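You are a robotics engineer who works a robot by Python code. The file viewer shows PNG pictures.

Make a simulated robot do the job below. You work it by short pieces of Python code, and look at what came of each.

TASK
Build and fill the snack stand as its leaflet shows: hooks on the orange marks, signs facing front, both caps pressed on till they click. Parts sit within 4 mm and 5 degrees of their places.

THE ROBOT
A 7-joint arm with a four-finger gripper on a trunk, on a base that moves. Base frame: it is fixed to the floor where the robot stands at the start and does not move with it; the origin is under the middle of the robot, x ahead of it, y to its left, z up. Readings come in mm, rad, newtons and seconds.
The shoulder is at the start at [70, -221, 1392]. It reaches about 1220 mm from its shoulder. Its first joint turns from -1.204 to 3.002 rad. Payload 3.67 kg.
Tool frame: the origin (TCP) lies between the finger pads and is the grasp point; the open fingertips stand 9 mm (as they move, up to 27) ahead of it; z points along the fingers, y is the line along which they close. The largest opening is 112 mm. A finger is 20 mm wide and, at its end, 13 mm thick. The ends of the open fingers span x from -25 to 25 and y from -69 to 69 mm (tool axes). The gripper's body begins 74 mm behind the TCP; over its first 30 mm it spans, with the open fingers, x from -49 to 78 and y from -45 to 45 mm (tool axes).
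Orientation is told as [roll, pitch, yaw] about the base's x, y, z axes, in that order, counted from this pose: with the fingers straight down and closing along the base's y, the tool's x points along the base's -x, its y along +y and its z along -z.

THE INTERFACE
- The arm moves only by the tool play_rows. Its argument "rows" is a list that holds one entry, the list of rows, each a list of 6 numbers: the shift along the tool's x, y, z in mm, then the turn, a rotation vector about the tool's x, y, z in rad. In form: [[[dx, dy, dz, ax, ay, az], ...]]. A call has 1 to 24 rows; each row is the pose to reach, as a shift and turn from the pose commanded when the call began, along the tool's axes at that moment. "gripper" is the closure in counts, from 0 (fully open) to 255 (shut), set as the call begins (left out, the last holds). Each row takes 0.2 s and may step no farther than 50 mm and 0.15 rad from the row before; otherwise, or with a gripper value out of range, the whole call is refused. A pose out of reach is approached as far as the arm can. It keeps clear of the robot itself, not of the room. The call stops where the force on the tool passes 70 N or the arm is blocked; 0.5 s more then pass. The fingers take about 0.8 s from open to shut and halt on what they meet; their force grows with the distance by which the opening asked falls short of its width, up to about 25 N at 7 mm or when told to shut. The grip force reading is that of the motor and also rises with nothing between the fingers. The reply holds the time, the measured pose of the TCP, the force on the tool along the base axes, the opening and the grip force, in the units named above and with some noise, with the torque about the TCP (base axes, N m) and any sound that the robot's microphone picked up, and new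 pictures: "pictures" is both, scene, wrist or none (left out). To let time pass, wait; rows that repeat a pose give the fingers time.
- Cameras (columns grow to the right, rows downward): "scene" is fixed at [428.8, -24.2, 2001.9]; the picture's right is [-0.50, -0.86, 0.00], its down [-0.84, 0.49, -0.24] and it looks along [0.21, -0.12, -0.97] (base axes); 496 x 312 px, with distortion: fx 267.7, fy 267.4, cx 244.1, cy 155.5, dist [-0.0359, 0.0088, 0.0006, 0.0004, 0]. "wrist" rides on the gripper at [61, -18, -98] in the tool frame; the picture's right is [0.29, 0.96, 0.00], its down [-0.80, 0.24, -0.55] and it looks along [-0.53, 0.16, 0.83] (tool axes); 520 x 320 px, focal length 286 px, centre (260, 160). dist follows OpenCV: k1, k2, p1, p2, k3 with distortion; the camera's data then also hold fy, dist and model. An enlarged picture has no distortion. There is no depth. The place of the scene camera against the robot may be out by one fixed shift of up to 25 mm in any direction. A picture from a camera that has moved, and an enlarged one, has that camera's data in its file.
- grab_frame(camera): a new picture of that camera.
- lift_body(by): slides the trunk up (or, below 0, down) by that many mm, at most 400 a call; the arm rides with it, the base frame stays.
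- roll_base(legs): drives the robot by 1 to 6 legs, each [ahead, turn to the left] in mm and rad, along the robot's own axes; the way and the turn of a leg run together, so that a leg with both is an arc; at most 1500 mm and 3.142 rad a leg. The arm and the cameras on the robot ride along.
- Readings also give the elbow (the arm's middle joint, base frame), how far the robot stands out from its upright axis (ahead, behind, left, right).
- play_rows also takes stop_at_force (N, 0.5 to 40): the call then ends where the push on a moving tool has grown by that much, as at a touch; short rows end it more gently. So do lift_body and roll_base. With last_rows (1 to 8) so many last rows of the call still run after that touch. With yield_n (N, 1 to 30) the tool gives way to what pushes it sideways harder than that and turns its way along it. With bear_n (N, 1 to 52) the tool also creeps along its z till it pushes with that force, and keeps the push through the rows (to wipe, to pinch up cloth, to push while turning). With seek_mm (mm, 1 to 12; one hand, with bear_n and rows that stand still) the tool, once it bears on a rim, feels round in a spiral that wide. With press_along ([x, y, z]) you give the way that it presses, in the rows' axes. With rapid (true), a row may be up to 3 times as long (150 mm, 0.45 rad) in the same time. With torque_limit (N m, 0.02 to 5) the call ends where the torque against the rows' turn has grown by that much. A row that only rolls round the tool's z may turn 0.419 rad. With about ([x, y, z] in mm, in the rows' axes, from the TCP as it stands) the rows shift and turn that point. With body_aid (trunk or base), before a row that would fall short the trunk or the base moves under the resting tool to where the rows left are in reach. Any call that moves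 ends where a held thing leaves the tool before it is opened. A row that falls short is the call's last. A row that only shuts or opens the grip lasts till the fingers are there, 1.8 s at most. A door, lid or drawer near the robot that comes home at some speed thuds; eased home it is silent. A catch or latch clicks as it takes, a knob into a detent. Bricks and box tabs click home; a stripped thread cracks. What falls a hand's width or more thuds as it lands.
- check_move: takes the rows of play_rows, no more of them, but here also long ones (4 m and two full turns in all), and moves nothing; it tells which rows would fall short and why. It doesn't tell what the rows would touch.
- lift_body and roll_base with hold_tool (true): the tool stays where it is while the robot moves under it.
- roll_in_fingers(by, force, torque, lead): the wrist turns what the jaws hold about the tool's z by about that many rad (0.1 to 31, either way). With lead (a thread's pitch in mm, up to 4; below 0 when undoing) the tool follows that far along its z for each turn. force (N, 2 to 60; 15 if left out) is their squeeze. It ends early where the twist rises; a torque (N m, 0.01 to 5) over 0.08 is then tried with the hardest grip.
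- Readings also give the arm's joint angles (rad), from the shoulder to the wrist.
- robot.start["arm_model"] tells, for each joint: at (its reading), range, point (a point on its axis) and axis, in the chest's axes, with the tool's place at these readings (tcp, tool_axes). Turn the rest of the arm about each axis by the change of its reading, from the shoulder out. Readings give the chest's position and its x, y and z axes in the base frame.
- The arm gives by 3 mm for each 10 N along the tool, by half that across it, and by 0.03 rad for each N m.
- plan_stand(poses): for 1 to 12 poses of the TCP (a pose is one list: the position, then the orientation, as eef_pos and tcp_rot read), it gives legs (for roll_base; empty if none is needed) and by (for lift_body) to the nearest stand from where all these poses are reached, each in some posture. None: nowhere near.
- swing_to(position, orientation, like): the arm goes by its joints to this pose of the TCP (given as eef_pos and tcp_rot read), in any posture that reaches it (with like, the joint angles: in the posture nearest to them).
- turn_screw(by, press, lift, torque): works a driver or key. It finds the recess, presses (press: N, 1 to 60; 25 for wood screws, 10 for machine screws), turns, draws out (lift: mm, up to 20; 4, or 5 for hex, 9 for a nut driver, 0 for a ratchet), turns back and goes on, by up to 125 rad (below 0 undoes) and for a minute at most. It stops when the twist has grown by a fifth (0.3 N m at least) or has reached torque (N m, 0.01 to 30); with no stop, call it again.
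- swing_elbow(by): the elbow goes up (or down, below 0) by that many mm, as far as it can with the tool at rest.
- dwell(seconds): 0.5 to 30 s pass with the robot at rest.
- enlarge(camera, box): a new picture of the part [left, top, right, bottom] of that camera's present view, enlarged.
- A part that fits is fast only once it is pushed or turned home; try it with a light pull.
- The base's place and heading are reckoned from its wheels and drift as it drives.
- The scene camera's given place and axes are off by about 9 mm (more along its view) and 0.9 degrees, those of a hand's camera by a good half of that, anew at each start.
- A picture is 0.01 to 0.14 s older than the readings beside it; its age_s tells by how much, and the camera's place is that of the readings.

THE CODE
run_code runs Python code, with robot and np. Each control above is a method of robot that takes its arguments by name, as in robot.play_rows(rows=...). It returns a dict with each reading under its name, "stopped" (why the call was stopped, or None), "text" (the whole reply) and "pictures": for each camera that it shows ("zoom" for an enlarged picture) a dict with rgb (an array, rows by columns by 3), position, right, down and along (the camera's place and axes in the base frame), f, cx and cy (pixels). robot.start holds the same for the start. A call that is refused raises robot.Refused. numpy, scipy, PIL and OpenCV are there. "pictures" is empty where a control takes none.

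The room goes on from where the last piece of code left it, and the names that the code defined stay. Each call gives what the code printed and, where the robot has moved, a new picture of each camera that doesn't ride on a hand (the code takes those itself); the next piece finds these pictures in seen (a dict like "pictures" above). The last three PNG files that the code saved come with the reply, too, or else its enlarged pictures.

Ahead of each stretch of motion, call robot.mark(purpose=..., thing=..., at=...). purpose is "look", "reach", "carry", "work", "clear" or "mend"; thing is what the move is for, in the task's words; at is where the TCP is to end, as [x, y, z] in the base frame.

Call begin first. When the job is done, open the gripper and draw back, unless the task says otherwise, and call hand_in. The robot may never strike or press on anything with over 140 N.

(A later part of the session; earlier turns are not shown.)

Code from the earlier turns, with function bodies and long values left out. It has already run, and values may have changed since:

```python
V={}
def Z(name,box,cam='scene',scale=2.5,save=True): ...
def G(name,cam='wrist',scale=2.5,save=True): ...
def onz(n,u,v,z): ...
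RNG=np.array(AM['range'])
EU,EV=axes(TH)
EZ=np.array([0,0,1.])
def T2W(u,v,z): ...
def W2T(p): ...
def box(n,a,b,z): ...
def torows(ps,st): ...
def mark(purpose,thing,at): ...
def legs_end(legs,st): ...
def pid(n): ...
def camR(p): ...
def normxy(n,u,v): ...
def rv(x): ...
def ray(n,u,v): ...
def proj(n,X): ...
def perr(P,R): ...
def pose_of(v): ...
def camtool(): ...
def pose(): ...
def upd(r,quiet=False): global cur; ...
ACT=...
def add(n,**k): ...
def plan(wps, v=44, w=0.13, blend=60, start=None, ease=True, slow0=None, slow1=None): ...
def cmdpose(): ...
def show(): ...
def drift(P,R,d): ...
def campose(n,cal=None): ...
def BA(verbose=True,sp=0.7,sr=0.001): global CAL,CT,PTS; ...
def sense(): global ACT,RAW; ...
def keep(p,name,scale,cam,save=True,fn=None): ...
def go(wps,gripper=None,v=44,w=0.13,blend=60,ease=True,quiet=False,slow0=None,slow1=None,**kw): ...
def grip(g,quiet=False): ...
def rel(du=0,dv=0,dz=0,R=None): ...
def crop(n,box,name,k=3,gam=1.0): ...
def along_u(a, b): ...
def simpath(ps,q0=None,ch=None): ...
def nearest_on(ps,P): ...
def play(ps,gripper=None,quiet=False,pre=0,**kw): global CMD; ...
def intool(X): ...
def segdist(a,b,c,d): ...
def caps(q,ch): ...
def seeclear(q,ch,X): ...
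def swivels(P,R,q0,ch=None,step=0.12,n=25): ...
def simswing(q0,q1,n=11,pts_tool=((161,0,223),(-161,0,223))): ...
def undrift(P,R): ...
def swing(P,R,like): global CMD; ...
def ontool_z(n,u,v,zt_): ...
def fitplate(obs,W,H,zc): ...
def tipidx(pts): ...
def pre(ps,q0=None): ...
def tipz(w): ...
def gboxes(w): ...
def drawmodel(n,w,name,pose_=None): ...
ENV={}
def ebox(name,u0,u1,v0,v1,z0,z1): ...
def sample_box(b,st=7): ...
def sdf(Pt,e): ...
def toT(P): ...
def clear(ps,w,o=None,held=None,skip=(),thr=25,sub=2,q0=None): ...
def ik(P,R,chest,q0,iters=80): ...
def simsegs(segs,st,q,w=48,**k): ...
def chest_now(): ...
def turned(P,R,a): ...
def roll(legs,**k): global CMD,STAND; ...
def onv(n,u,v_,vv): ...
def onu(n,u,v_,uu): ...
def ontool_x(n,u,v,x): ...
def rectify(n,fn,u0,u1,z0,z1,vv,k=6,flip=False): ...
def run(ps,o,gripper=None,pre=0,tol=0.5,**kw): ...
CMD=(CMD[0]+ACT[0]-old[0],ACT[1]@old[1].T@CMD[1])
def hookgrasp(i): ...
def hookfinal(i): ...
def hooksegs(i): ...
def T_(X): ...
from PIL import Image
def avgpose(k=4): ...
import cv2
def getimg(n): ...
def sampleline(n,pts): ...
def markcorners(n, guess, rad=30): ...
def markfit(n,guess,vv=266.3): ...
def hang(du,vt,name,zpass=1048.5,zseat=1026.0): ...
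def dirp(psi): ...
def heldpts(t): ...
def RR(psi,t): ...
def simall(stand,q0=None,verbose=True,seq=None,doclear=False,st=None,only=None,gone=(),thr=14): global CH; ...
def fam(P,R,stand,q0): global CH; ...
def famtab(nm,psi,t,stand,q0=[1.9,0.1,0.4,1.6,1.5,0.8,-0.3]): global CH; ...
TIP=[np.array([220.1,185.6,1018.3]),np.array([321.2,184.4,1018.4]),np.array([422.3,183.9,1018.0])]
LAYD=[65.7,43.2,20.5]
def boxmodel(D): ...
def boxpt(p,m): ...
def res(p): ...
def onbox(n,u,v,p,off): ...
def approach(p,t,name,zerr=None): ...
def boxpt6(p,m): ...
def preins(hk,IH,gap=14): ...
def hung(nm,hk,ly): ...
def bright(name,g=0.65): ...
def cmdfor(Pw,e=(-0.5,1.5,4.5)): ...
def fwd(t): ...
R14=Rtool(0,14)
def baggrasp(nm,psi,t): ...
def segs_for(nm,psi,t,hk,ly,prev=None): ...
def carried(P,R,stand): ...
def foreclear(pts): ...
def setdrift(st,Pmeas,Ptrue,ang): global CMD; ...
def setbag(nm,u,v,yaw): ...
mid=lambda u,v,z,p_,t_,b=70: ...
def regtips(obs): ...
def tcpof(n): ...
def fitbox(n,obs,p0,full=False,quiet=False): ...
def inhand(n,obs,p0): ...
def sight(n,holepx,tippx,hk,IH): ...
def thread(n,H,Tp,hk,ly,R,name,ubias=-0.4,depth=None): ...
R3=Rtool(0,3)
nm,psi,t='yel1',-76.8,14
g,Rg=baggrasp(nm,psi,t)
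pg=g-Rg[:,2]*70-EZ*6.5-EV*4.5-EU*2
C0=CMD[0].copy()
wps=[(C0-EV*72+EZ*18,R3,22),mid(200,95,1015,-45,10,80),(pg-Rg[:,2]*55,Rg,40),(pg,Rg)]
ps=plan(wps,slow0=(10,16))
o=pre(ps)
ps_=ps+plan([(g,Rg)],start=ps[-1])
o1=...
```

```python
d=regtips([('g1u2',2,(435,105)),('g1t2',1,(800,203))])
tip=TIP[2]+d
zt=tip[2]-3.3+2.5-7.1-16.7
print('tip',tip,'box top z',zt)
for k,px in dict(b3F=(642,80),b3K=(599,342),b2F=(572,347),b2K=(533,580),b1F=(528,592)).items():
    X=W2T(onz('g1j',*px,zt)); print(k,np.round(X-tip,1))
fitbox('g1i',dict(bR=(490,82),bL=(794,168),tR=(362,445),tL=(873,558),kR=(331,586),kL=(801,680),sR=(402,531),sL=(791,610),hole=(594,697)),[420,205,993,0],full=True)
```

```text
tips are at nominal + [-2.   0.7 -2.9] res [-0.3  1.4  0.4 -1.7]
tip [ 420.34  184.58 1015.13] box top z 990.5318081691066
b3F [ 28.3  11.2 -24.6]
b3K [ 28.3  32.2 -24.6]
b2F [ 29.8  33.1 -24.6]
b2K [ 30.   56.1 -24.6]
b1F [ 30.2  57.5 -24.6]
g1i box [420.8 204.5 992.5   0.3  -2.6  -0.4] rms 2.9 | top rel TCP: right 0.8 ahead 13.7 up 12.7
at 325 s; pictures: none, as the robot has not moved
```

```python
C0=CMD[0].copy()
mark('mend','green bag',C0-EV*5)
play([(C0-EV*3+EU*0.8,R3)])
grip(139)
C0=CMD[0].copy()
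play([(C0-EV*1.0+EZ*0.8,R3),(C0-EV*2.0+EZ*0.5,R3)])
G('g1k0','wrist',2.5,save=False)
grip(104); sense()
G('g1k','wrist',2.5)
Z('g1i2',[130,40,390,250],'wrist',2.5); bright('g1i2')
```

```text
t 325.9 T [421.2 187.3 980.2] F [0.  0.7 0.3] Tq [ 0.   -0.02 -0.02] w 65.7 gf 0.1 | q [ 2.25  0.53 -0.4   1.82  0.17 -0.29 -0.83] elb [ 305.   29. 1644.] chz 1393.5 stop None []
   err [2.9 5.3 5.4] [5.2 4.8 1.5] lean [-0.0001, -0.0007]
t 326.7 T [421.3 187.2 979.7] F [-0.3  0.   0. ] Tq [-0.02 -0.   -0.01] w 55.3 gf 14.2 | q [ 2.25  0.53 -0.4   1.82  0.17 -0.29 -0.83] elb [ 303.   35. 1645.] chz 1393.5 stop None ['mean force: [-0.17, -0.21, 0.34]']
   err [3.  5.2 5. ] [4.4 6.2 1.4] lean [0.0002, -0.0007]
t 327.3 T [420.2 185.7 980.4] F [-0.3  0.3 -0.4] Tq [ 0.   -0.02 -0.01] w 55.3 gf 14.1 | q [ 2.25  0.54 -0.4   1.82  0.17 -0.29 -0.83] elb [ 305.   32. 1648.] chz 1393.5 stop None []
   err [1.9 5.7 5.1] [5.9 7.7 2.7] lean [-0.0001, -0.0006]
t 328.5 T [420.6 185.5 981.1] F [ 0.1  0.3 -0.1] Tq [-0.    0.02  0.  ] w 66.5 gf 0.0 | q [ 2.26  0.54 -0.4   1.83  0.17 -0.27 -0.83] elb [ 307.   26. 1649.] chz 1393.5 stop None ['mean force: [-0.28, 0.22, -0.11]']
   err [2.4 5.5 5.9] [11.8  4.5  4.4] lean [0.0001, -0.0007]
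at 328 s; pictures: scene, g1k.png, g1i2.png
```

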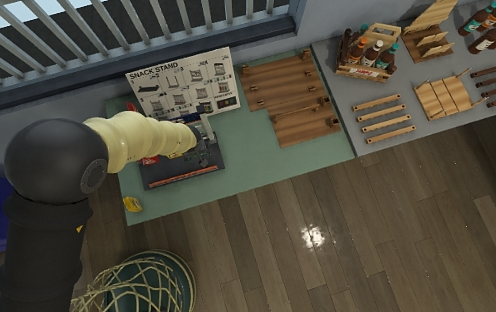

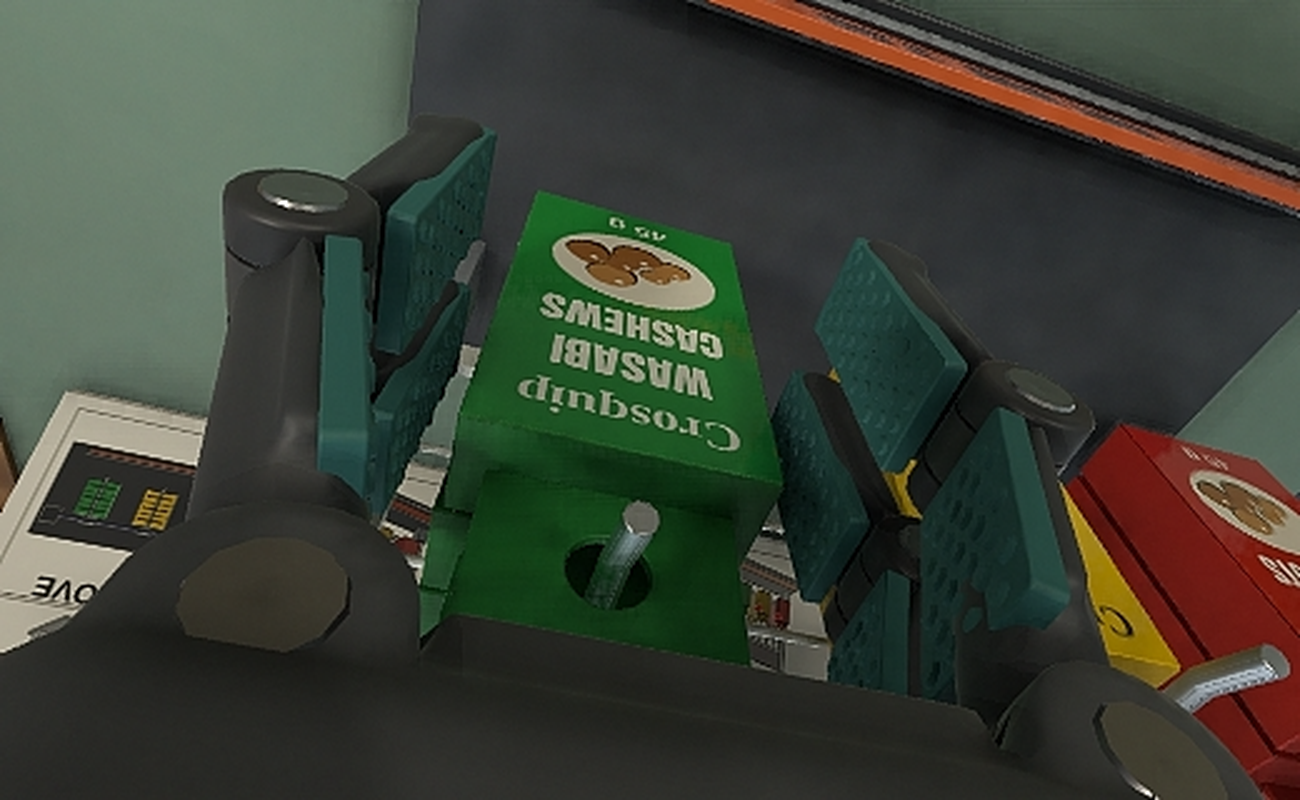

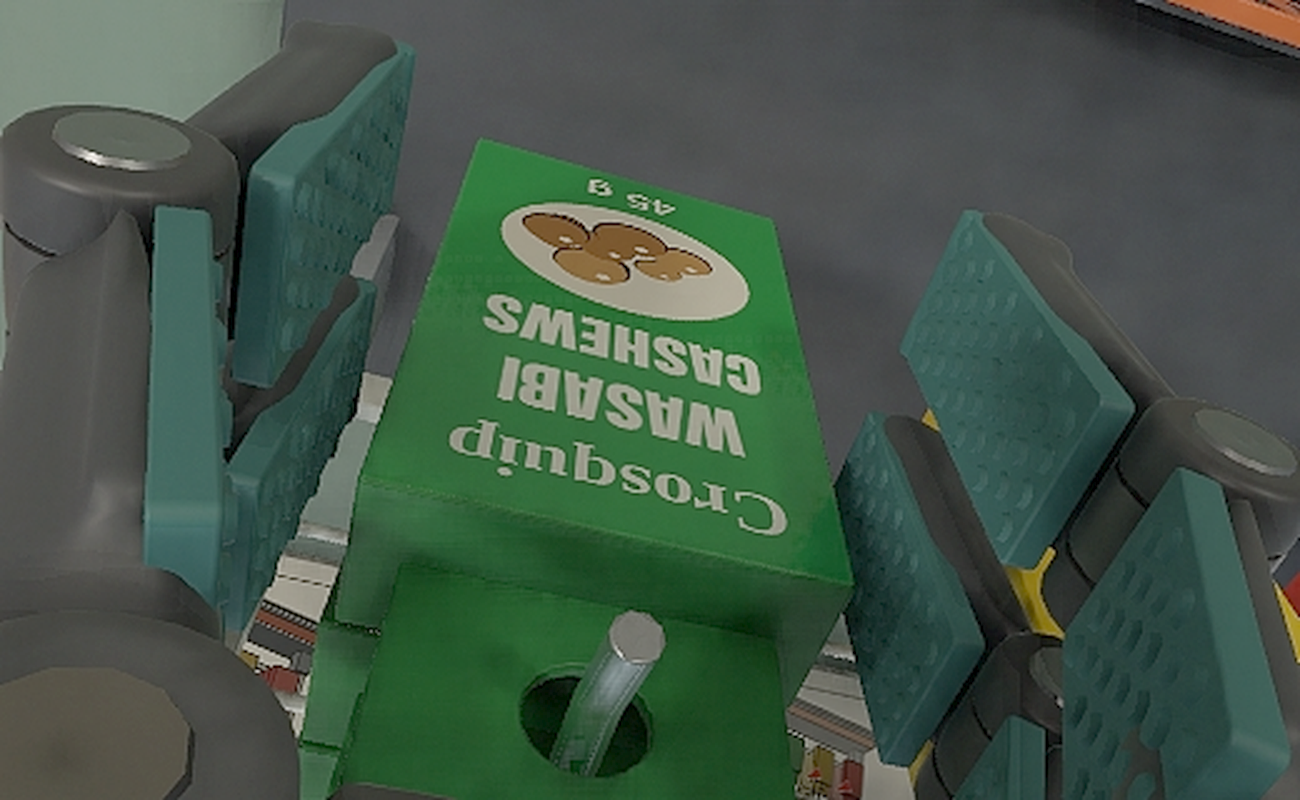

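```python
pp=fitbox('g1i2',dict(bR=(480,138),bL=(773,219),tR=(360,479),tL=(853,588),kR=(335,620),kL=(790,704),sR=(400,565),sL=(778,640),hole=(587,718)),[420,205,993,0],full=True)
d=regtips([('g1i2',2,(637,638)),('g1k',1,(1273,662))]); tip=TIP[2]+d
print('depth of top',pp[1]-tip[1],'z',pp[2]-tip[2])
for k,px in dict(b3F=(360,479),b3K=(335,620),b2F=(321,625),b2K=(302,738),b1F=(300,744)).items():
    X=W2T(onz('g1i2',*px,pp[2])); print(k,np.round(X-tip,1))
```

```text
g1i2 box [420.8 205.  992.8   0.7   0.7  -0.5] rms 2.8 | top rel TCP: right 0.4 ahead 19.5 up 11.7
tips are at nominal + [-1.4  0.9 -1.6] res [-0.3  1.5  0.4 -1.7]
depth of top 20.22394229449472 z -23.633225942337276
b3F [ 27.6   9.6 -23.6]
b3K [ 27.7  31.2 -23.6]
b2F [ 29.1  32.5 -23.6]
b2K [ 29.2  53.9 -23.6]
b1F [ 29.3  55.2 -23.6]
at 328 s; pictures: none, as the robot has not moved
```

```python
C0=CMD[0].copy()
wps=[(C0-EV*68+EZ*18,R3,22),mid(200,95,1015,-45,10,80),(pg-Rg[:,2]*55,Rg,40),(pg,Rg)]
ps=plan(wps,slow0=(10,16)); o=pre(ps); c=clear(ps,66,o,thr=20)
mark('reach','yellow bag',g)
run(ps,o)
sense(); perr(pg,Rg)
G('y1a','wrist',2.5)
Z('y1z',[130,20,390,190],'wrist',2.5); bright('y1z')
```

```text
rows 17 qend [2.1  0.24 0.2  2.36 1.04 0.61 0.25] margin [0.6  0.62 2.09 0.09 1.75 1.39 2.15] ikerr 0.0001 elb [ 143.  122. 1619.] tip [943 778]
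clear {('hook2', 'hand'): (10, 0), ('hung_green2', 'hand'): (11, 0), ('hung_green1', 'hand'): (1, 0), ('yel1', 'hand'): (12, 16)}
t 332.4 T [ 54.   69.  957.4] F [-0.9  0.2 -0.9] Tq [-0.05  0.02  0.03] w 66.5 gf 0.1 | q [2.11 0.26 0.2  2.36 1.04 0.62 0.22] elb [ 149.  120. 1623.] chz 1393.2 stop None []
   err [1.7 3.2 7.4] [ 1.7 -0.7  0. ] lean [0.0002, -0.0003]
at 332 s; pictures: scene, y1a.png, y1z.png
```

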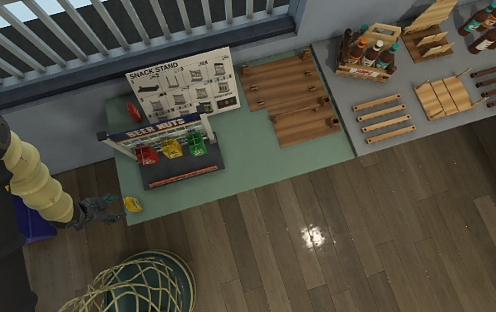

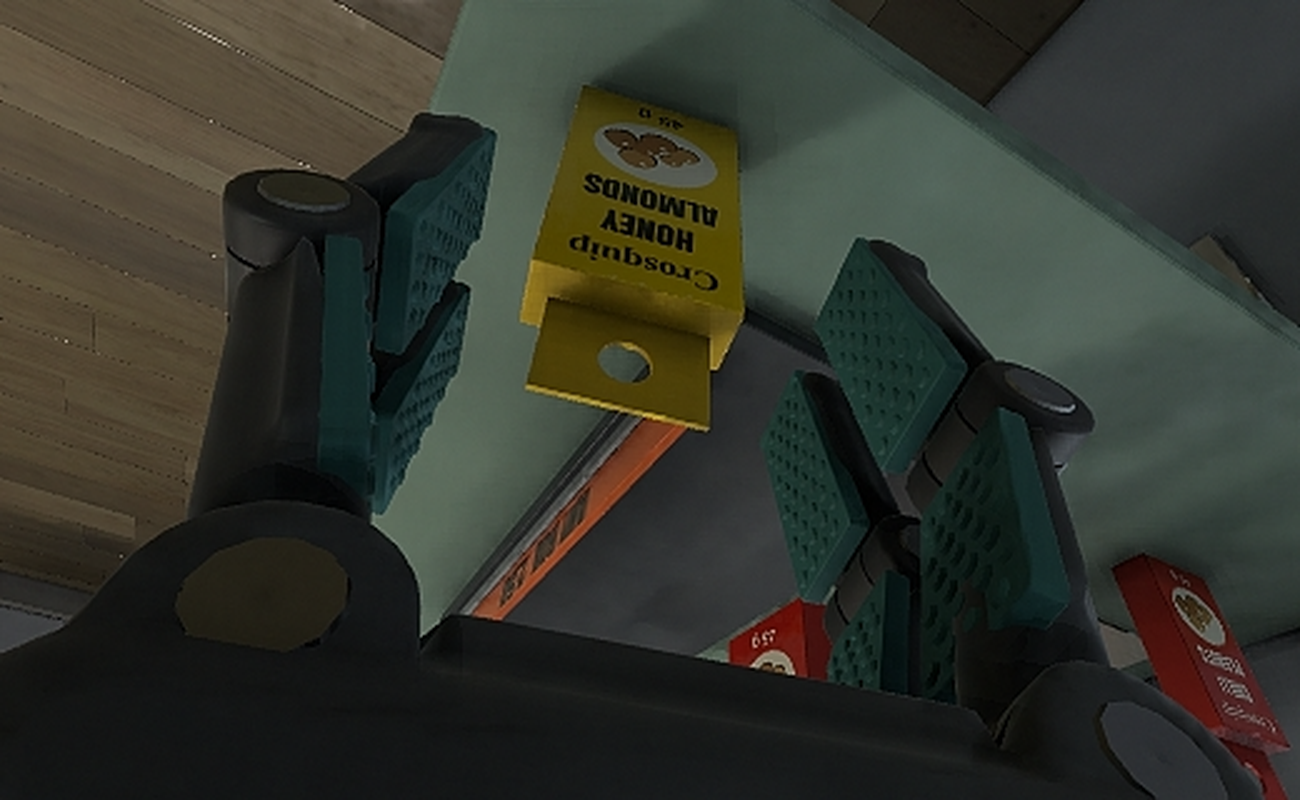

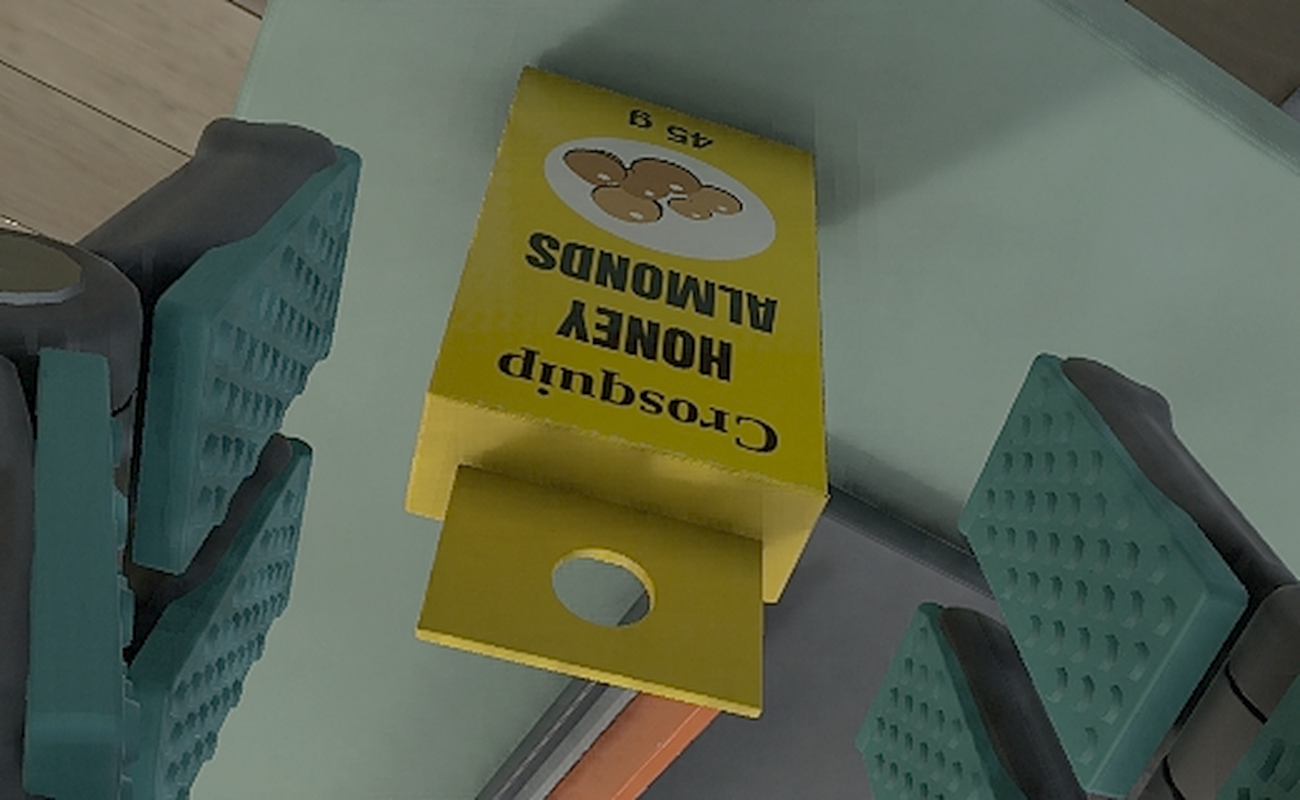

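```python
p=fitbox('y1z',dict(bR=(524,66),bL=(814,154),tR=(427,391),tL=(829,496),kR=(405,511),kL=(776,604),sR=(459,465),sL=(762,542),uR=(416,632),uL=(761,710),hole=(603,587)),[91,79,901.5,-77])
g,Rg=approach(p,14,'yellow bag',zerr=7.0)
G('y1b','wrist',2.5)
Z('s_top',[125,120,225,185],'scene',2.5)
```

```text
y1z box [ 89.4  79.5 902.  -76.4] rms 1.7 | top rel TCP: right -1.8 ahead 37.0 up -55.3
t 334.0 T [ 69.9  75.2 886.7] F [ 0.  -0.8  0.2] Tq [-0.01 -0.01  0.03] w 66.5 gf 0.2 | q [1.96 0.29 0.19 2.27 0.92 0.65 0.27] elb [ 167.  143. 1556.] chz 1393.2 stop None []
   err [2.7 3.9 4.7] [2.9 2.3 2.8] lean [0.0, -0.0004]
arrival: right -0.4 ahead 1.1 up -2.3
at 334 s; pictures: scene, y1b.png, s_top.png
```

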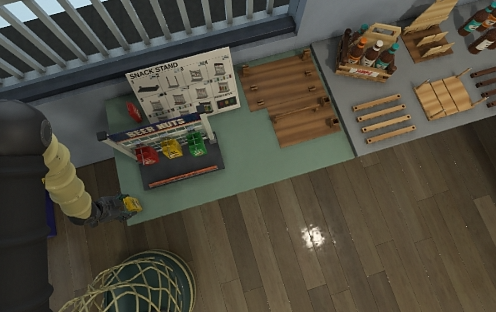

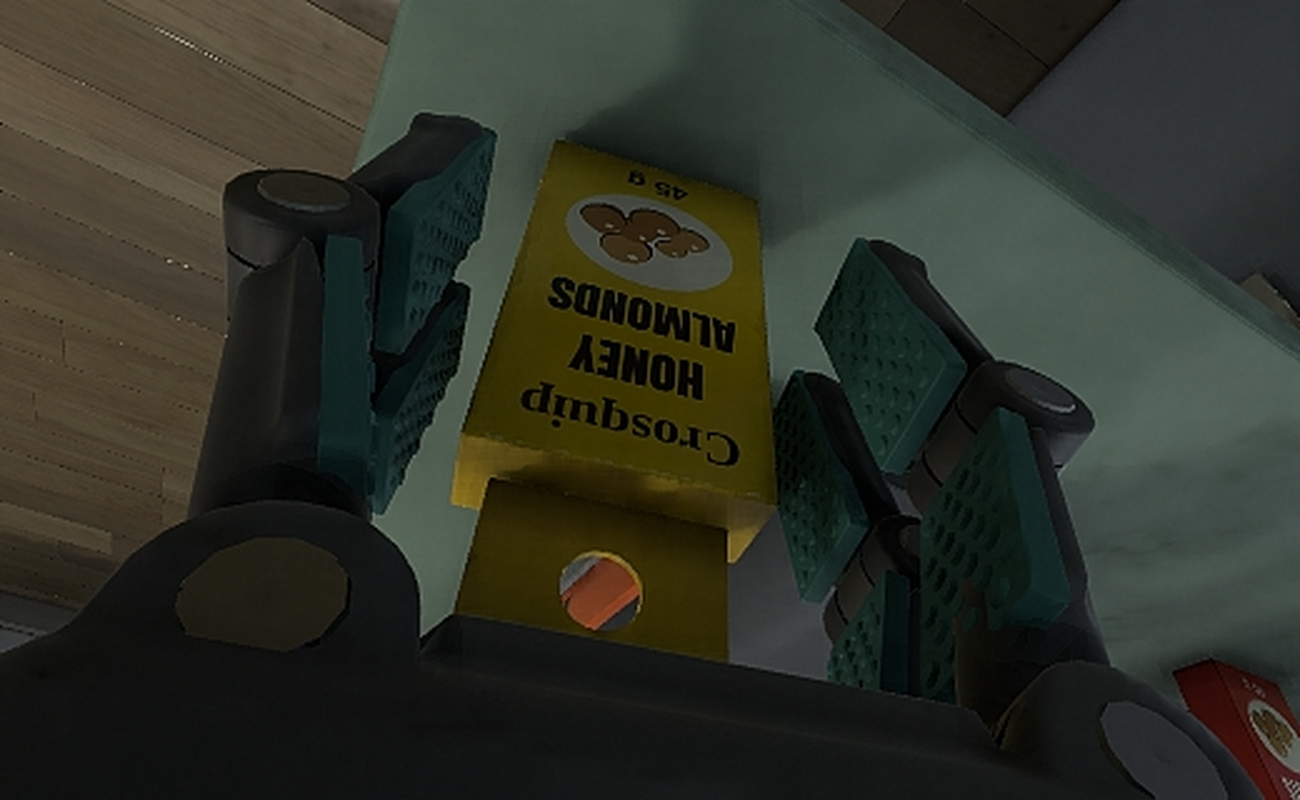

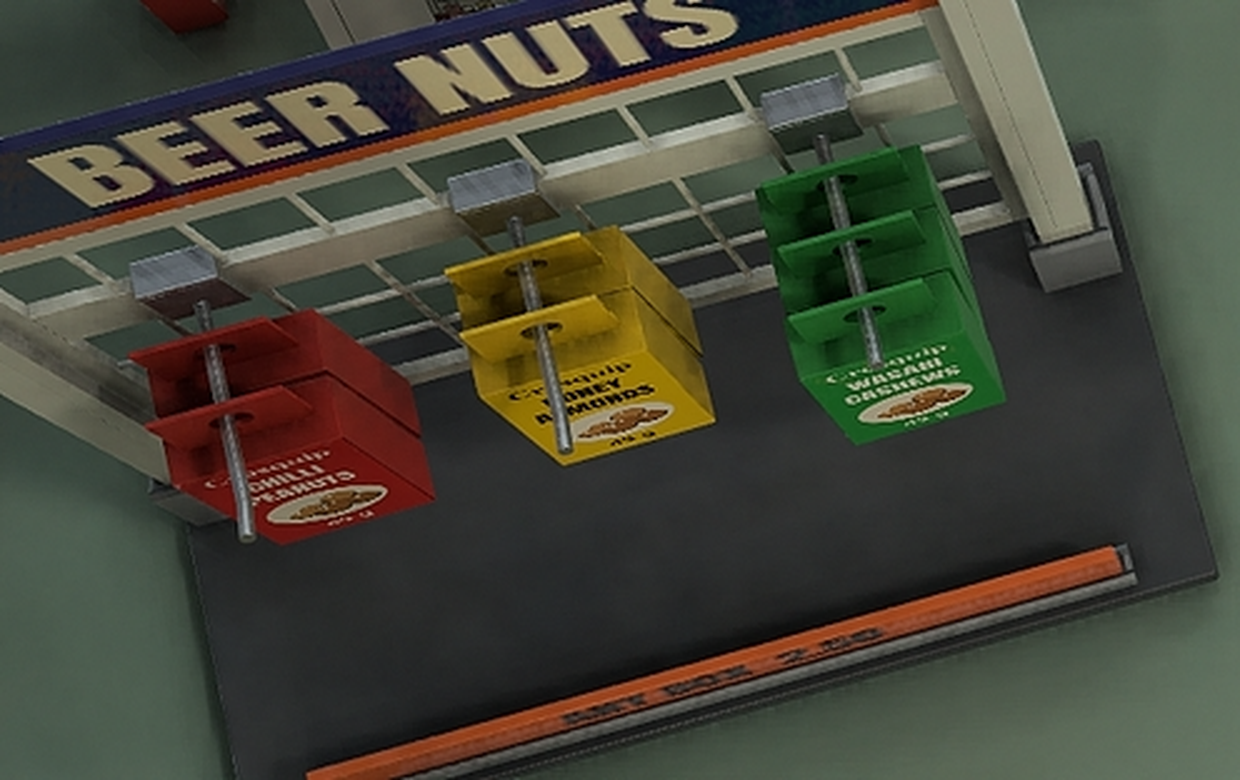

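```python
for nm_,tp,tabs in [('green',(877,364),[((756,188),(897,146)),((777,248),(913,211)),((788,317),(925,279))]),('yellow',(565,449),[((445,269),(580,232)),((461,333),(597,296))]),('red',(247,537),[((131,356),(270,315)),((146,425),(285,386))])]:
    tt=W2T(onz('s_top',*tp,1018.3)); out=[]
    for a,b in tabs:
        A=W2T(onz('s_top',*a,1026.3));B=W2T(onz('s_top',*b,1026.3)); m=(A+B)/2-tt
        out.append((round(m[0],1),round(m[1],1),round(np.degrees(np.arctan2(*(B-A)[1::-1])),1)))
    print(nm_,np.round(tt,1),out)
IH=inhand('y1b',dict(bR=(556,139),bL=(758,200),tR=(461,433),tL=(777,505),kR=(451,502),kL=(735,564),sR=(490,479),sL=(727,530),hole=(601,590)),p)
grip(139); sense()
G('y1c','wrist',2.5,save=False)
ENV.pop('yel1'); ENV.pop('yel1.')
P0=CMD[0].copy()
pin=cmdfor(preins(1,IH,gap=10)+EZ*0.5,(2.6,5,5.6))
wps=[(P0+EZ*80,Rg,50),mid(200,112,988,-25,14,70),(pin-EV*24-EU*5,R14,22),(pin,R14)]
ps=plan(wps,slow0=(10,15)); o=pre(ps); c=clear(ps,55,o,held=heldpts(14))
assert min(v[0] for k,v in c.items() if k[0] not in('table','panel'))>=9
mark('carry','yellow bag',T2W(TIP[1][0],TIP[1][1]+LAYD[2]-21,985))
run(ps,o)
sense(); print(T_(ACT[0]),T_(preins(1,IH,10)))
G('y1d','wrist',2.5)
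Z('y1e',[170,170,310,270],'wrist',2)
```

```text
green [ 422.   180.8 1018.3] [(np.float64(1.2), np.float64(65.0), np.float64(1.2)), (np.float64(1.8), np.float64(43.2), np.float64(-0.4)), (np.float64(-0.1), np.float64(20.2), np.float64(-0.2))]
yellow [ 321.5  181.8 1018.3] [(np.float64(0.0), np.float64(65.2), np.float64(-0.2)), (np.float64(0.4), np.float64(43.2), np.float64(-0.4))]
red [ 220.4  182.3 1018.3] [(np.float64(1.3), np.float64(65.2), np.float64(1.0)), (np.float64(1.4), np.float64(41.5), np.float64(0.1))]
y1b box [ 90.6  80.7 900.5 -76.7] rms 1.6 | top rel TCP: right -0.6 ahead 21.4 up 13.8
t 335.2 T [ 70.3  75.5 886.8] F [-0.8 -0.7  0.9] Tq [ 0.02 -0.01 -0.03] w 55.8 gf 11.9 | q [1.96 0.29 0.19 2.27 0.92 0.65 0.27] elb [ 171.  144. 1553.] chz 1393.9 stop None ['mean force: [-0.17, 0.08, 0.39]']
   err [3.  4.2 4.8] [3.6 3.5 3.2] lean [0.0001, -0.0003]
rows 16 qend [ 2.35  0.6  -0.32  2.12 -0.01  0.12 -0.66] margin [0.61 0.68 2.23 0.14 1.86 1.36 2.34] ikerr 0.0000 elb [ 330.   -7. 1667.] tip [887 798]
clear {('table', 'held'): (6, 0), ('hook1', 'held'): (14, 15), ('hook1', 'hand'): (21, 15)}
t 339.0 T [321.4 153.6 989.1] F [ 1.3  0.2 -0.4] Tq [-0.03  0.    0.04] w 55.8 gf 11.6 | q [ 2.36  0.6  -0.32  2.11 -0.03  0.1  -0.65] elb [ 330.  -10. 1673.] chz 1394.2 stop None []
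   err [3.1 5.6 7.5] [ 6.2  3.7 -3. ] lean [0.0, -0.0006]
[321.4 153.6 989.1] [320.9 153.  986.7]
at 339 s; pictures: scene, y1d.png, y1e.png
```

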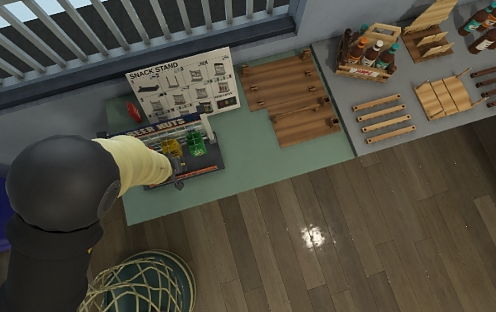

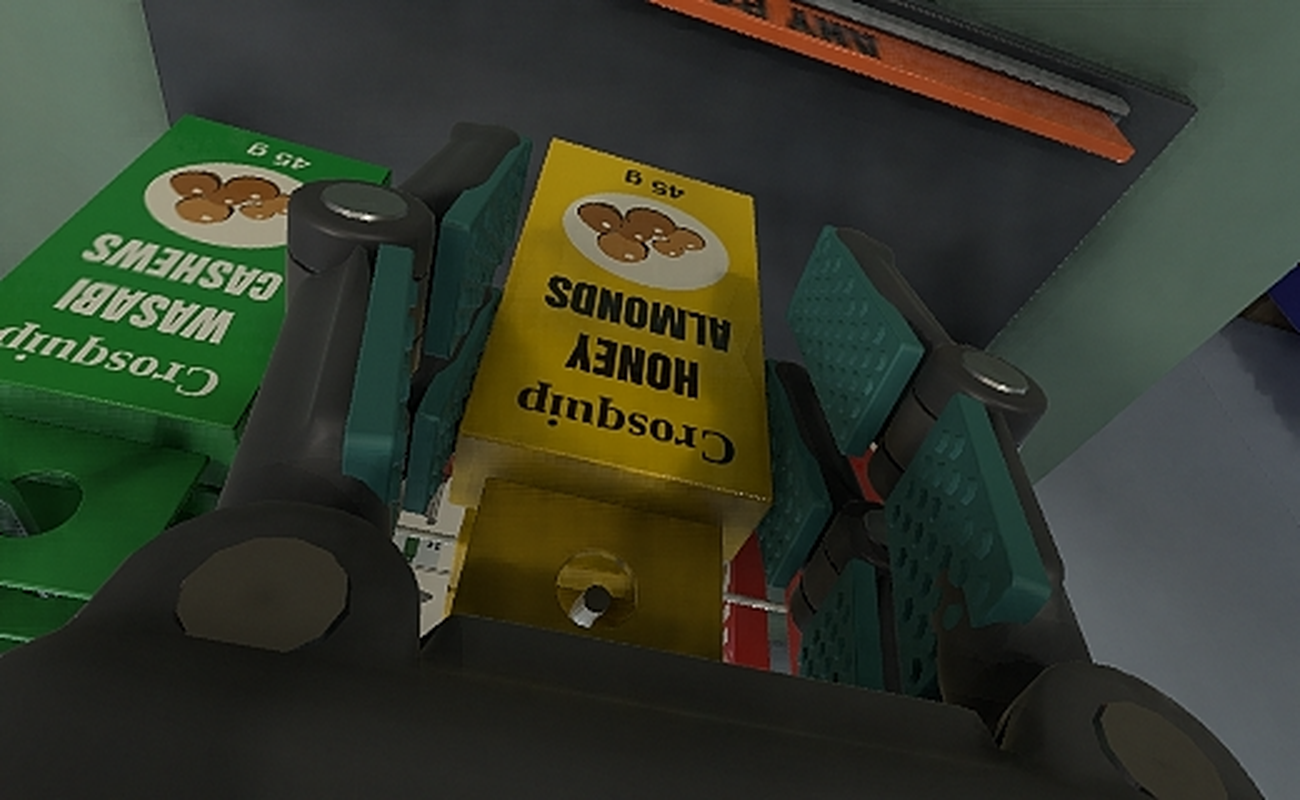

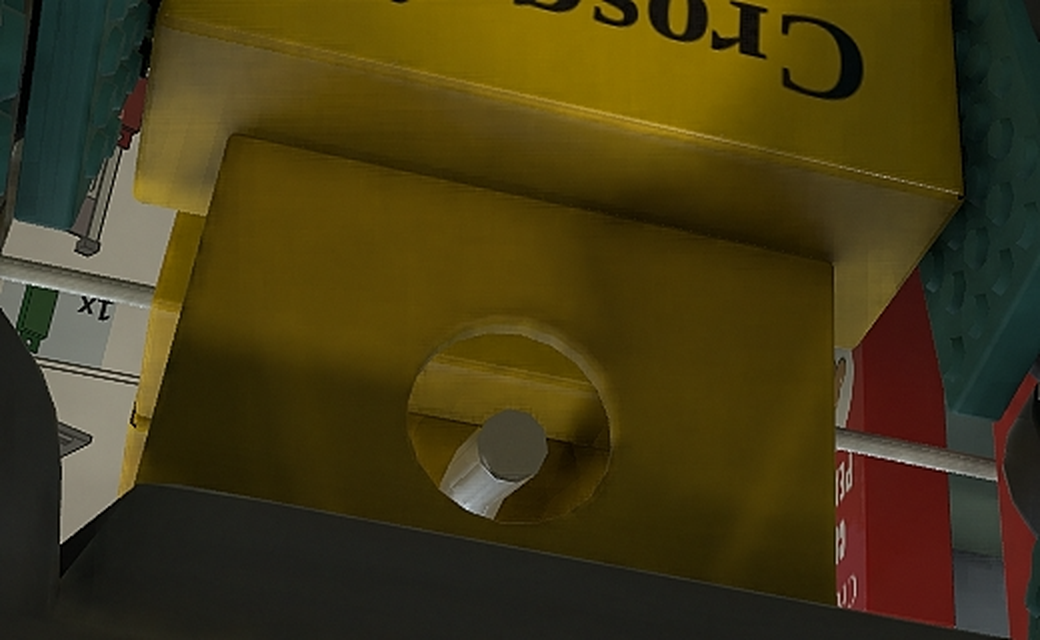

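```python
for n,dz_ in (('y2d',0),('y1d',-1.5)):
    c1={'y2d':(1198,100),'y1d':(1198,108)}[n]; c2={'y2d':(1134,146),'y1d':(1134,154)}[n]; c3={'y2d':(690,5),'y1d':(668,5)}[n]
    print(n,T_(tcpof(n)),'base',T_(onz(n,*c1,812.8+dz_)),'strip',T_(onz(n,*c2,848+dz_)))
IH=inhand('y1d',dict(bR=(553,138),bL=(754,197),tR=(460,432),tL=(772,501),kR=(450,500),kL=(733,560),sR=(487,477),sL=(722,526),hole=(596,588)),[321,175,1002,0])
H,Tp=sight('y1e',(509,428),(513,445),1,IH)
fitbox('y1d',dict(bR=(184,114),bL=(390,170),tL=(236,430),sL=(205,455),hole=(45,503)),[421,204,993,0])
```

```text
y2d [322.2 155.4 991.2] base [135.6 132.3 812.8] strip [169.8 142.4 848. ]
y1d [321.4 153.6 989.1] base [132.4 133.4 811.3] strip [167.  143.2 846.5]
y1d box [ 321.6  175.9 1002.    -0.1] rms 1.8 | top rel TCP: right 0.1 ahead 22.3 up 12.8
tcp [321.4 153.6 989.1] hole [ 321.7  175.9 1019.5] tip [ 319.9  184.4 1016.3] nominal [ 321.2  184.4 1018.4] tip-hole [-1.8  8.5 -3.2]
y1d box [421.5 206.7 990.2   0.3] rms 2.5 | top rel TCP: right 100.3 ahead 52.6 up 1.0
at 339 s; pictures: none, as the robot has not moved
```

```python
Tp=W2T(onv('y1e',513,445,184.9))
r=thread('y1e',H,Tp,1,2,R14,'yellow bag',depth=20.2,ubias=0.0)
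G('y1f','wrist',2.5)
```

```text
t 340.7 T [319.8 181.7 978.9] F [0.2 0.4 1.2] Tq [ 0.03 -0.02  0.05] w 55.8 gf 11.5 | q [ 2.31  0.58 -0.28  2.05 -0.01  0.07 -0.63] elb [ 319.    9. 1658.] chz 1394.3 stop None []
   err [3.3 4.4 6.6] [ 6.7  1.6 -2.8] lean [0.0002, -0.0006]
rows 7 hole now [ 320.   204.  1009.3] aim [ 319.8  205.1 1010.2]
at 341 s; pictures: scene, y1f.png
```

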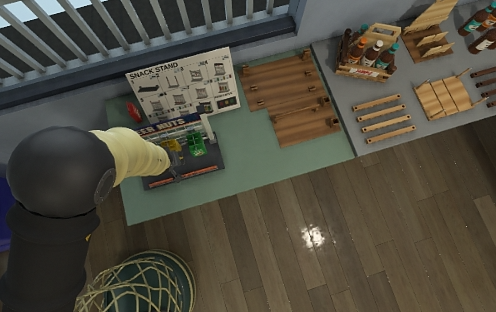

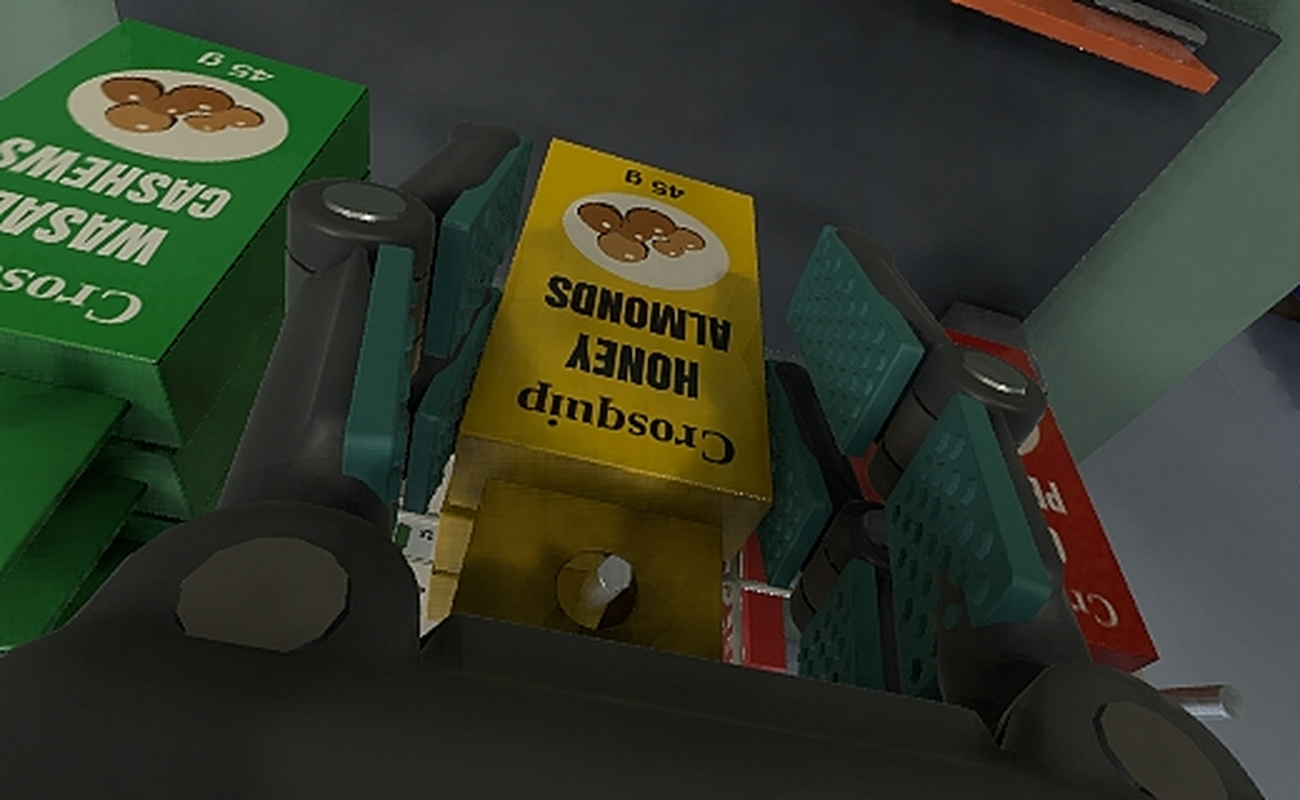

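```python
d=regtips([('y1f',1,(614,572)),('y1f',0,(1228,702))])
A=W2T(tcpof('y1f')); print(A,'tab depth behind tip',A[1]+IH['ahead']-(TIP[1][1]+d[1]), 'hole z - tip z',A[2]+IH['up']+16.7-(TIP[1][2]+d[2]))
Z('y1u',[160,160,290,260],'wrist',2); bright('y1u',0.7)
```

```text
tips are at nominal + [-0.1 -1.3 -1.3] res [-0.4  2.1  0.5 -2.5]
[319.76 181.67 978.94] tab depth behind tip 20.872734487662882 hole z - tip z -8.642977473578185
at 341 s; pictures: y1u.png
```

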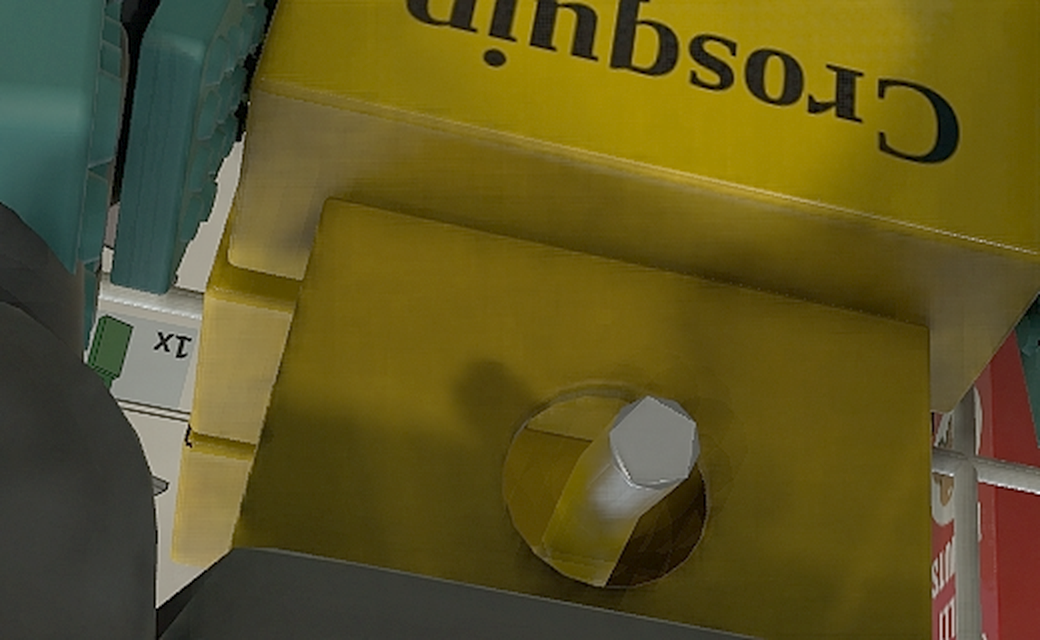

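```python
mark('clear','yellow bag',T2W(321,120,1000))
grip(104); sense()
G('y1g','wrist',2.5)
hung('yel1',1,2)
C0=CMD[0].copy()
for t in (20,26):
    nm,psi='red1',-88.3
    g,Rg=baggrasp(nm,psi,t); pg=g-Rg[:,2]*70-EZ*7-EV*5-EU*2
    wps=[(C0-EV*62+EZ*18,R14,22),mid(20,118,1005,-40,18,100),mid(20,420,1010,psi,t,90),(pg-Rg[:,2]*35,Rg,28),(pg,Rg)]
    ps=plan(wps,slow0=(10,16),v=46); o=pre(ps); c=clear(ps,66,o,thr=35)
    ps_=ps+plan([(g,Rg)],start=ps[-1]); o_=pre(ps_); c=clear(ps_[-4:],66,o_[-4:],thr=50); print([round(foreclear(x[1])) for x in o_])
```

```text
t 341.6 T [318.4 182.2 978.4] F [0.4 0.8 0.2] Tq [-0.01  0.01 -0.01] w 65.6 gf 0.0 | q [ 2.31  0.58 -0.28  2.05 -0.01  0.07 -0.63] elb [ 321.    9. 1659.] chz 1394.2 stop None ['mean force: [0.03, 0.03, 0.38]']
   err [1.9 5.  6.1] [ 7.4  1.9 -3.7] lean [0.0, -0.0006]
rows 21 qend [ 1.85 -0.21 -0.37  1.28  0.11 -0.62  1.55] margin [0.59 0.01 2.2  0.12 1.38 1.38 1.41] ikerr 0.0040 elb [ -69.  168. 1503.] tip [ 888 1093]
clear {('hook1', 'hand'): (9, 0), ('hung_yel3', 'hand'): (34, 0), ('hung_yel2', 'hand'): (12, 0), ('hung_green2', 'hand'): (28, 0), ('hung_red2', 'hand'): (25, 0), ('hung_green1', 'hand'): (21, 0), ('hung_yel1', 'hand'): (2, 0), ('red1', 'hand'): (18, 20)}
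rows 25 qend [ 1.74 -0.17 -0.38  1.18  0.1  -0.6   1.55] margin [0.59 0.01 2.18 0.12 1.38 1.38 1.41] ikerr 0.0040 elb [ -45.  181. 1449.] tip [ 888 1107]
clear {('red1', 'hand'): (3, 1)}
[94, 108, 135, 155, 150, 141, 141, 149, 160, 160, 152, 139, 134, 138, 149, 160, 164, 151, 136, 123, 117, 110, 97, 88, 85]
rows 21 qend [ 1.88 -0.06 -0.07  1.27  2.54  0.7  -1.09] margin [0.59 0.07 2.22 0.12 0.3  1.29 1.92] ikerr 0.0001 elb [   1.  174. 1516.] tip [ 888 1097]
clear {('hook1', 'hand'): (9, 0), ('hung_yel3', 'hand'): (34, 0), ('hung_yel2', 'hand'): (12, 0), ('hung_green2', 'hand'): (28, 0), ('hung_red2', 'hand'): (25, 0), ('hung_green1', 'hand'): (21, 0), ('hung_yel1', 'hand'): (2, 0), ('red1', 'hand'): (25, 20)}
rows 25 qend [ 1.77 -0.02 -0.08  1.18  2.53  0.68 -1.1 ] margin [0.59 0.07 2.22 0.12 0.3  1.29 1.9 ] ikerr 0.0001 elb [  22.  184. 1463.] tip [ 888 1110]
clear {('red1', 'hand'): (3, 1)}
[94, 108, 135, 155, 150, 141, 141, 149, 159, 162, 157, 147, 144, 150, 162, 174, 174, 157, 138, 124, 116, 108, 93, 81, 76]
at 342 s; pictures: scene, y1g.png
```

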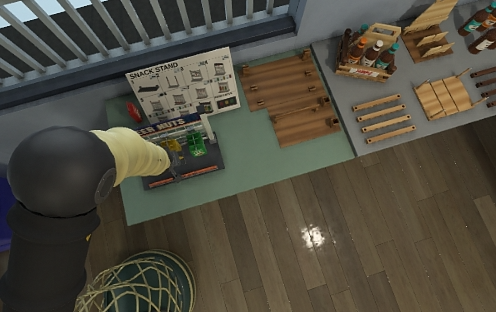

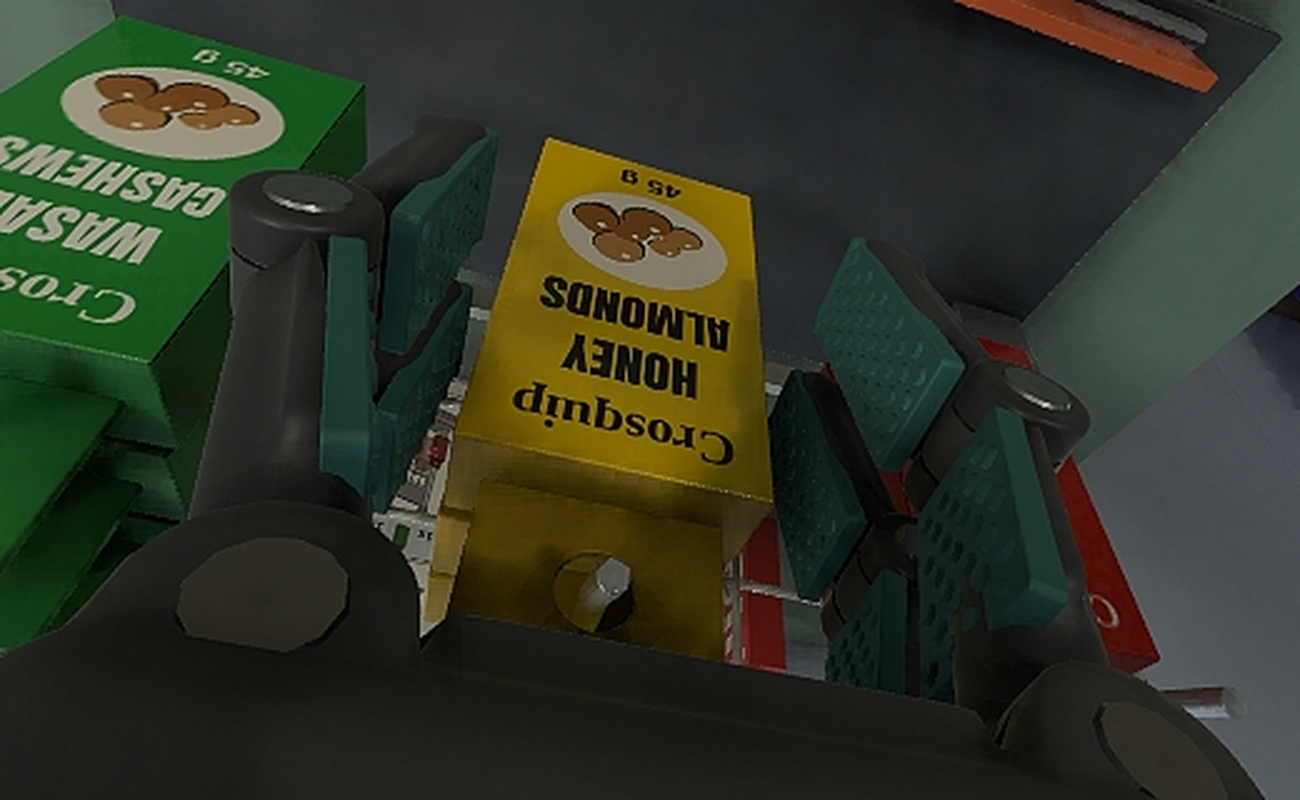

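```python
best=[]
for t in (22,26,30):
  for p1 in (-40,-60,-75):
    for t1 in (22,30):
      for u2 in (20,45):
        g,Rg=baggrasp('red1',-88.3,t); pg=g-Rg[:,2]*70-EZ*7-EV*5-EU*2
        wps=[(C0-EV*66+EZ*18,R14,22),mid(u2,112,1000,p1,t1,100),mid(u2,420,995,-88.3,t,90),(pg-Rg[:,2]*30,Rg,25),(pg,Rg)]
        ps=plan(wps,slow0=(10,16),v=46); o=simpath(ps+plan([(g,Rg)],start=ps[-1])); Q=np.array([x[0] for x in o])
        mg=np.minimum(Q-RNG[:,0],RNG[:,1]-Q).min(0)
        best.append((t,p1,t1,u2,len(ps),round(np.abs(np.diff(Q,axis=0)).max(),2),round(Q[3:,5].min(),2),np.round(mg[[1,3,4]],2),round(min(foreclear(x[1]) for x in o)),tipidx(o[-1][1])))
for b in best: print(b)
```

```text
(22, -40, 22, 20, 21, np.float64(0.37), np.float64(0.21), array([0.29, 0.1 , 0.67]), 47, (545, 1103))
(22, -40, 22, 45, 21, np.float64(0.39), np.float64(0.2), array([0.3 , 0.11, 0.65]), 48, (541, 1104))
(22, -40, 30, 20, 22, np.float64(0.21), np.float64(0.2), array([0.5 , 0.08, 0.85]), 35, (577, 1098))
(22, -40, 30, 45, 21, np.float64(0.22), np.float64(0.21), array([0.52, 0.08, 0.84]), 37, (574, 1098))
(22, -60, 22, 20, 23, np.float64(0.27), np.float64(0.19), array([0.34, 0.12, 0.73]), 43, (555, 1102))
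(22, -60, 22, 45, 22, np.float64(0.29), np.float64(0.2), array([0.35, 0.12, 0.71]), 44, (551, 1102))
(22, -60, 30, 20, 23, np.float64(0.19), np.float64(0.2), array([0.46, 0.1 , 0.86]), 35, (578, 1098))
(22, -60, 30, 45, 22, np.float64(0.21), np.float64(0.21), array([0.49, 0.1 , 0.85]), 36, (575, 1098))
(22, -75, 22, 20, 25, np.float64(0.23), np.float64(0.19), array([0.36, 0.14, 0.77]), 41, (561, 1101))
(22, -75, 22, 45, 24, np.float64(0.25), np.float64(0.2), array([0.36, 0.14, 0.75]), 42, (558, 1101))
(22, -75, 30, 20, 25, np.float64(0.16), np.float64(0.2), array([0.42, 0.12, 0.86]), 35, (578, 1098))
(22, -75, 30, 45, 24, np.float64(0.17), np.float64(0.21), array([0.45, 0.13, 0.85]), 36, (576, 1098))
(26, -40, 22, 20, 21, np.float64(0.34), np.float64(0.21), array([0.28, 0.1 , 0.7 ]), 54, (518, 1106))
(26, -40, 22, 45, 21, np.float64(0.35), np.float64(0.2), array([0.29, 0.11, 0.68]), 55, (514, 1107))
(26, -40, 30, 20, 21, np.float64(0.21), np.float64(0.22), array([0.48, 0.07, 0.88]), 39, (552, 1101))
(26, -40, 30, 45, 21, np.float64(0.22), np.float64(0.21), array([0.51, 0.08, 0.87]), 41, (550, 1102))
(26, -60, 22, 20, 23, np.float64(0.26), np.float64(0.19), array([0.33, 0.12, 0.75]), 50, (528, 1105))
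(26, -60, 22, 45, 22, np.float64(0.28), np.float64(0.2), array([0.33, 0.12, 0.73]), 52, (524, 1105))
(26, -60, 30, 20, 23, np.float64(0.19), np.float64(0.2), array([0.45, 0.1 , 0.88]), 39, (552, 1101))
(26, -60, 30, 45, 22, np.float64(0.21), np.float64(0.21), array([0.48, 0.1 , 0.87]), 41, (550, 1102))
(26, -75, 22, 20, 25, np.float64(0.23), np.float64(0.19), array([0.35, 0.14, 0.78]), 48, (533, 1104))
(26, -75, 22, 45, 24, np.float64(0.25), np.float64(0.2), array([0.36, 0.14, 0.77]), 49, (530, 1105))
(26, -75, 30, 20, 25, np.float64(0.16), np.float64(0.2), array([0.42, 0.12, 0.88]), 40, (551, 1101))
(26, -75, 30, 45, 24, np.float64(0.17), np.float64(0.21), array([0.44, 0.13, 0.87]), 41, (549, 1102))
(30, -40, 22, 20, 21, np.float64(0.32), np.float64(0.21), array([0.27, 0.1 , 0.72]), 61, (492, 1108))
(30, -40, 22, 45, 21, np.float64(0.33), np.float64(0.2), array([0.29, 0.11, 0.7 ]), 63, (489, 1108))
(30, -40, 30, 20, 21, np.float64(0.21), np.float64(0.22), array([0.47, 0.07, 0.91]), 45, (529, 1104))
(30, -40, 30, 45, 21, np.float64(0.21), np.float64(0.21), array([0.49, 0.08, 0.9 ]), 46, (526, 1104))
(30, -60, 22, 20, 22, np.float64(0.28), np.float64(0.2), array([0.32, 0.12, 0.76]), 58, (500, 1107))
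(30, -60, 22, 45, 22, np.float64(0.27), np.float64(0.2), array([0.32, 0.13, 0.75]), 59, (498, 1108))
(30, -60, 30, 20, 23, np.float64(0.19), np.float64(0.2), array([0.44, 0.1 , 0.9 ]), 45, (527, 1104))
(30, -60, 30, 45, 22, np.float64(0.22), np.float64(0.21), array([0.46, 0.1 , 0.89]), 46, (525, 1105))
(30, -75, 22, 20, 24, np.float64(0.23), np.float64(0.2), array([0.33, 0.14, 0.79]), 55, (506, 1107))
(30, -75, 22, 45, 24, np.float64(0.26), np.float64(0.2), array([0.35, 0.14, 0.78]), 56, (503, 1107))
(30, -75, 30, 20, 25, np.float64(0.17), np.float64(0.2), array([0.41, 0.12, 0.89]), 46, (526, 1104))
(30, -75, 30, 45, 24, np.float64(0.17), np.float64(0.21), array([0.43, 0.13, 0.88]), 47, (524, 1105))
at 342 s; pictures: none, as the robot has not moved
```

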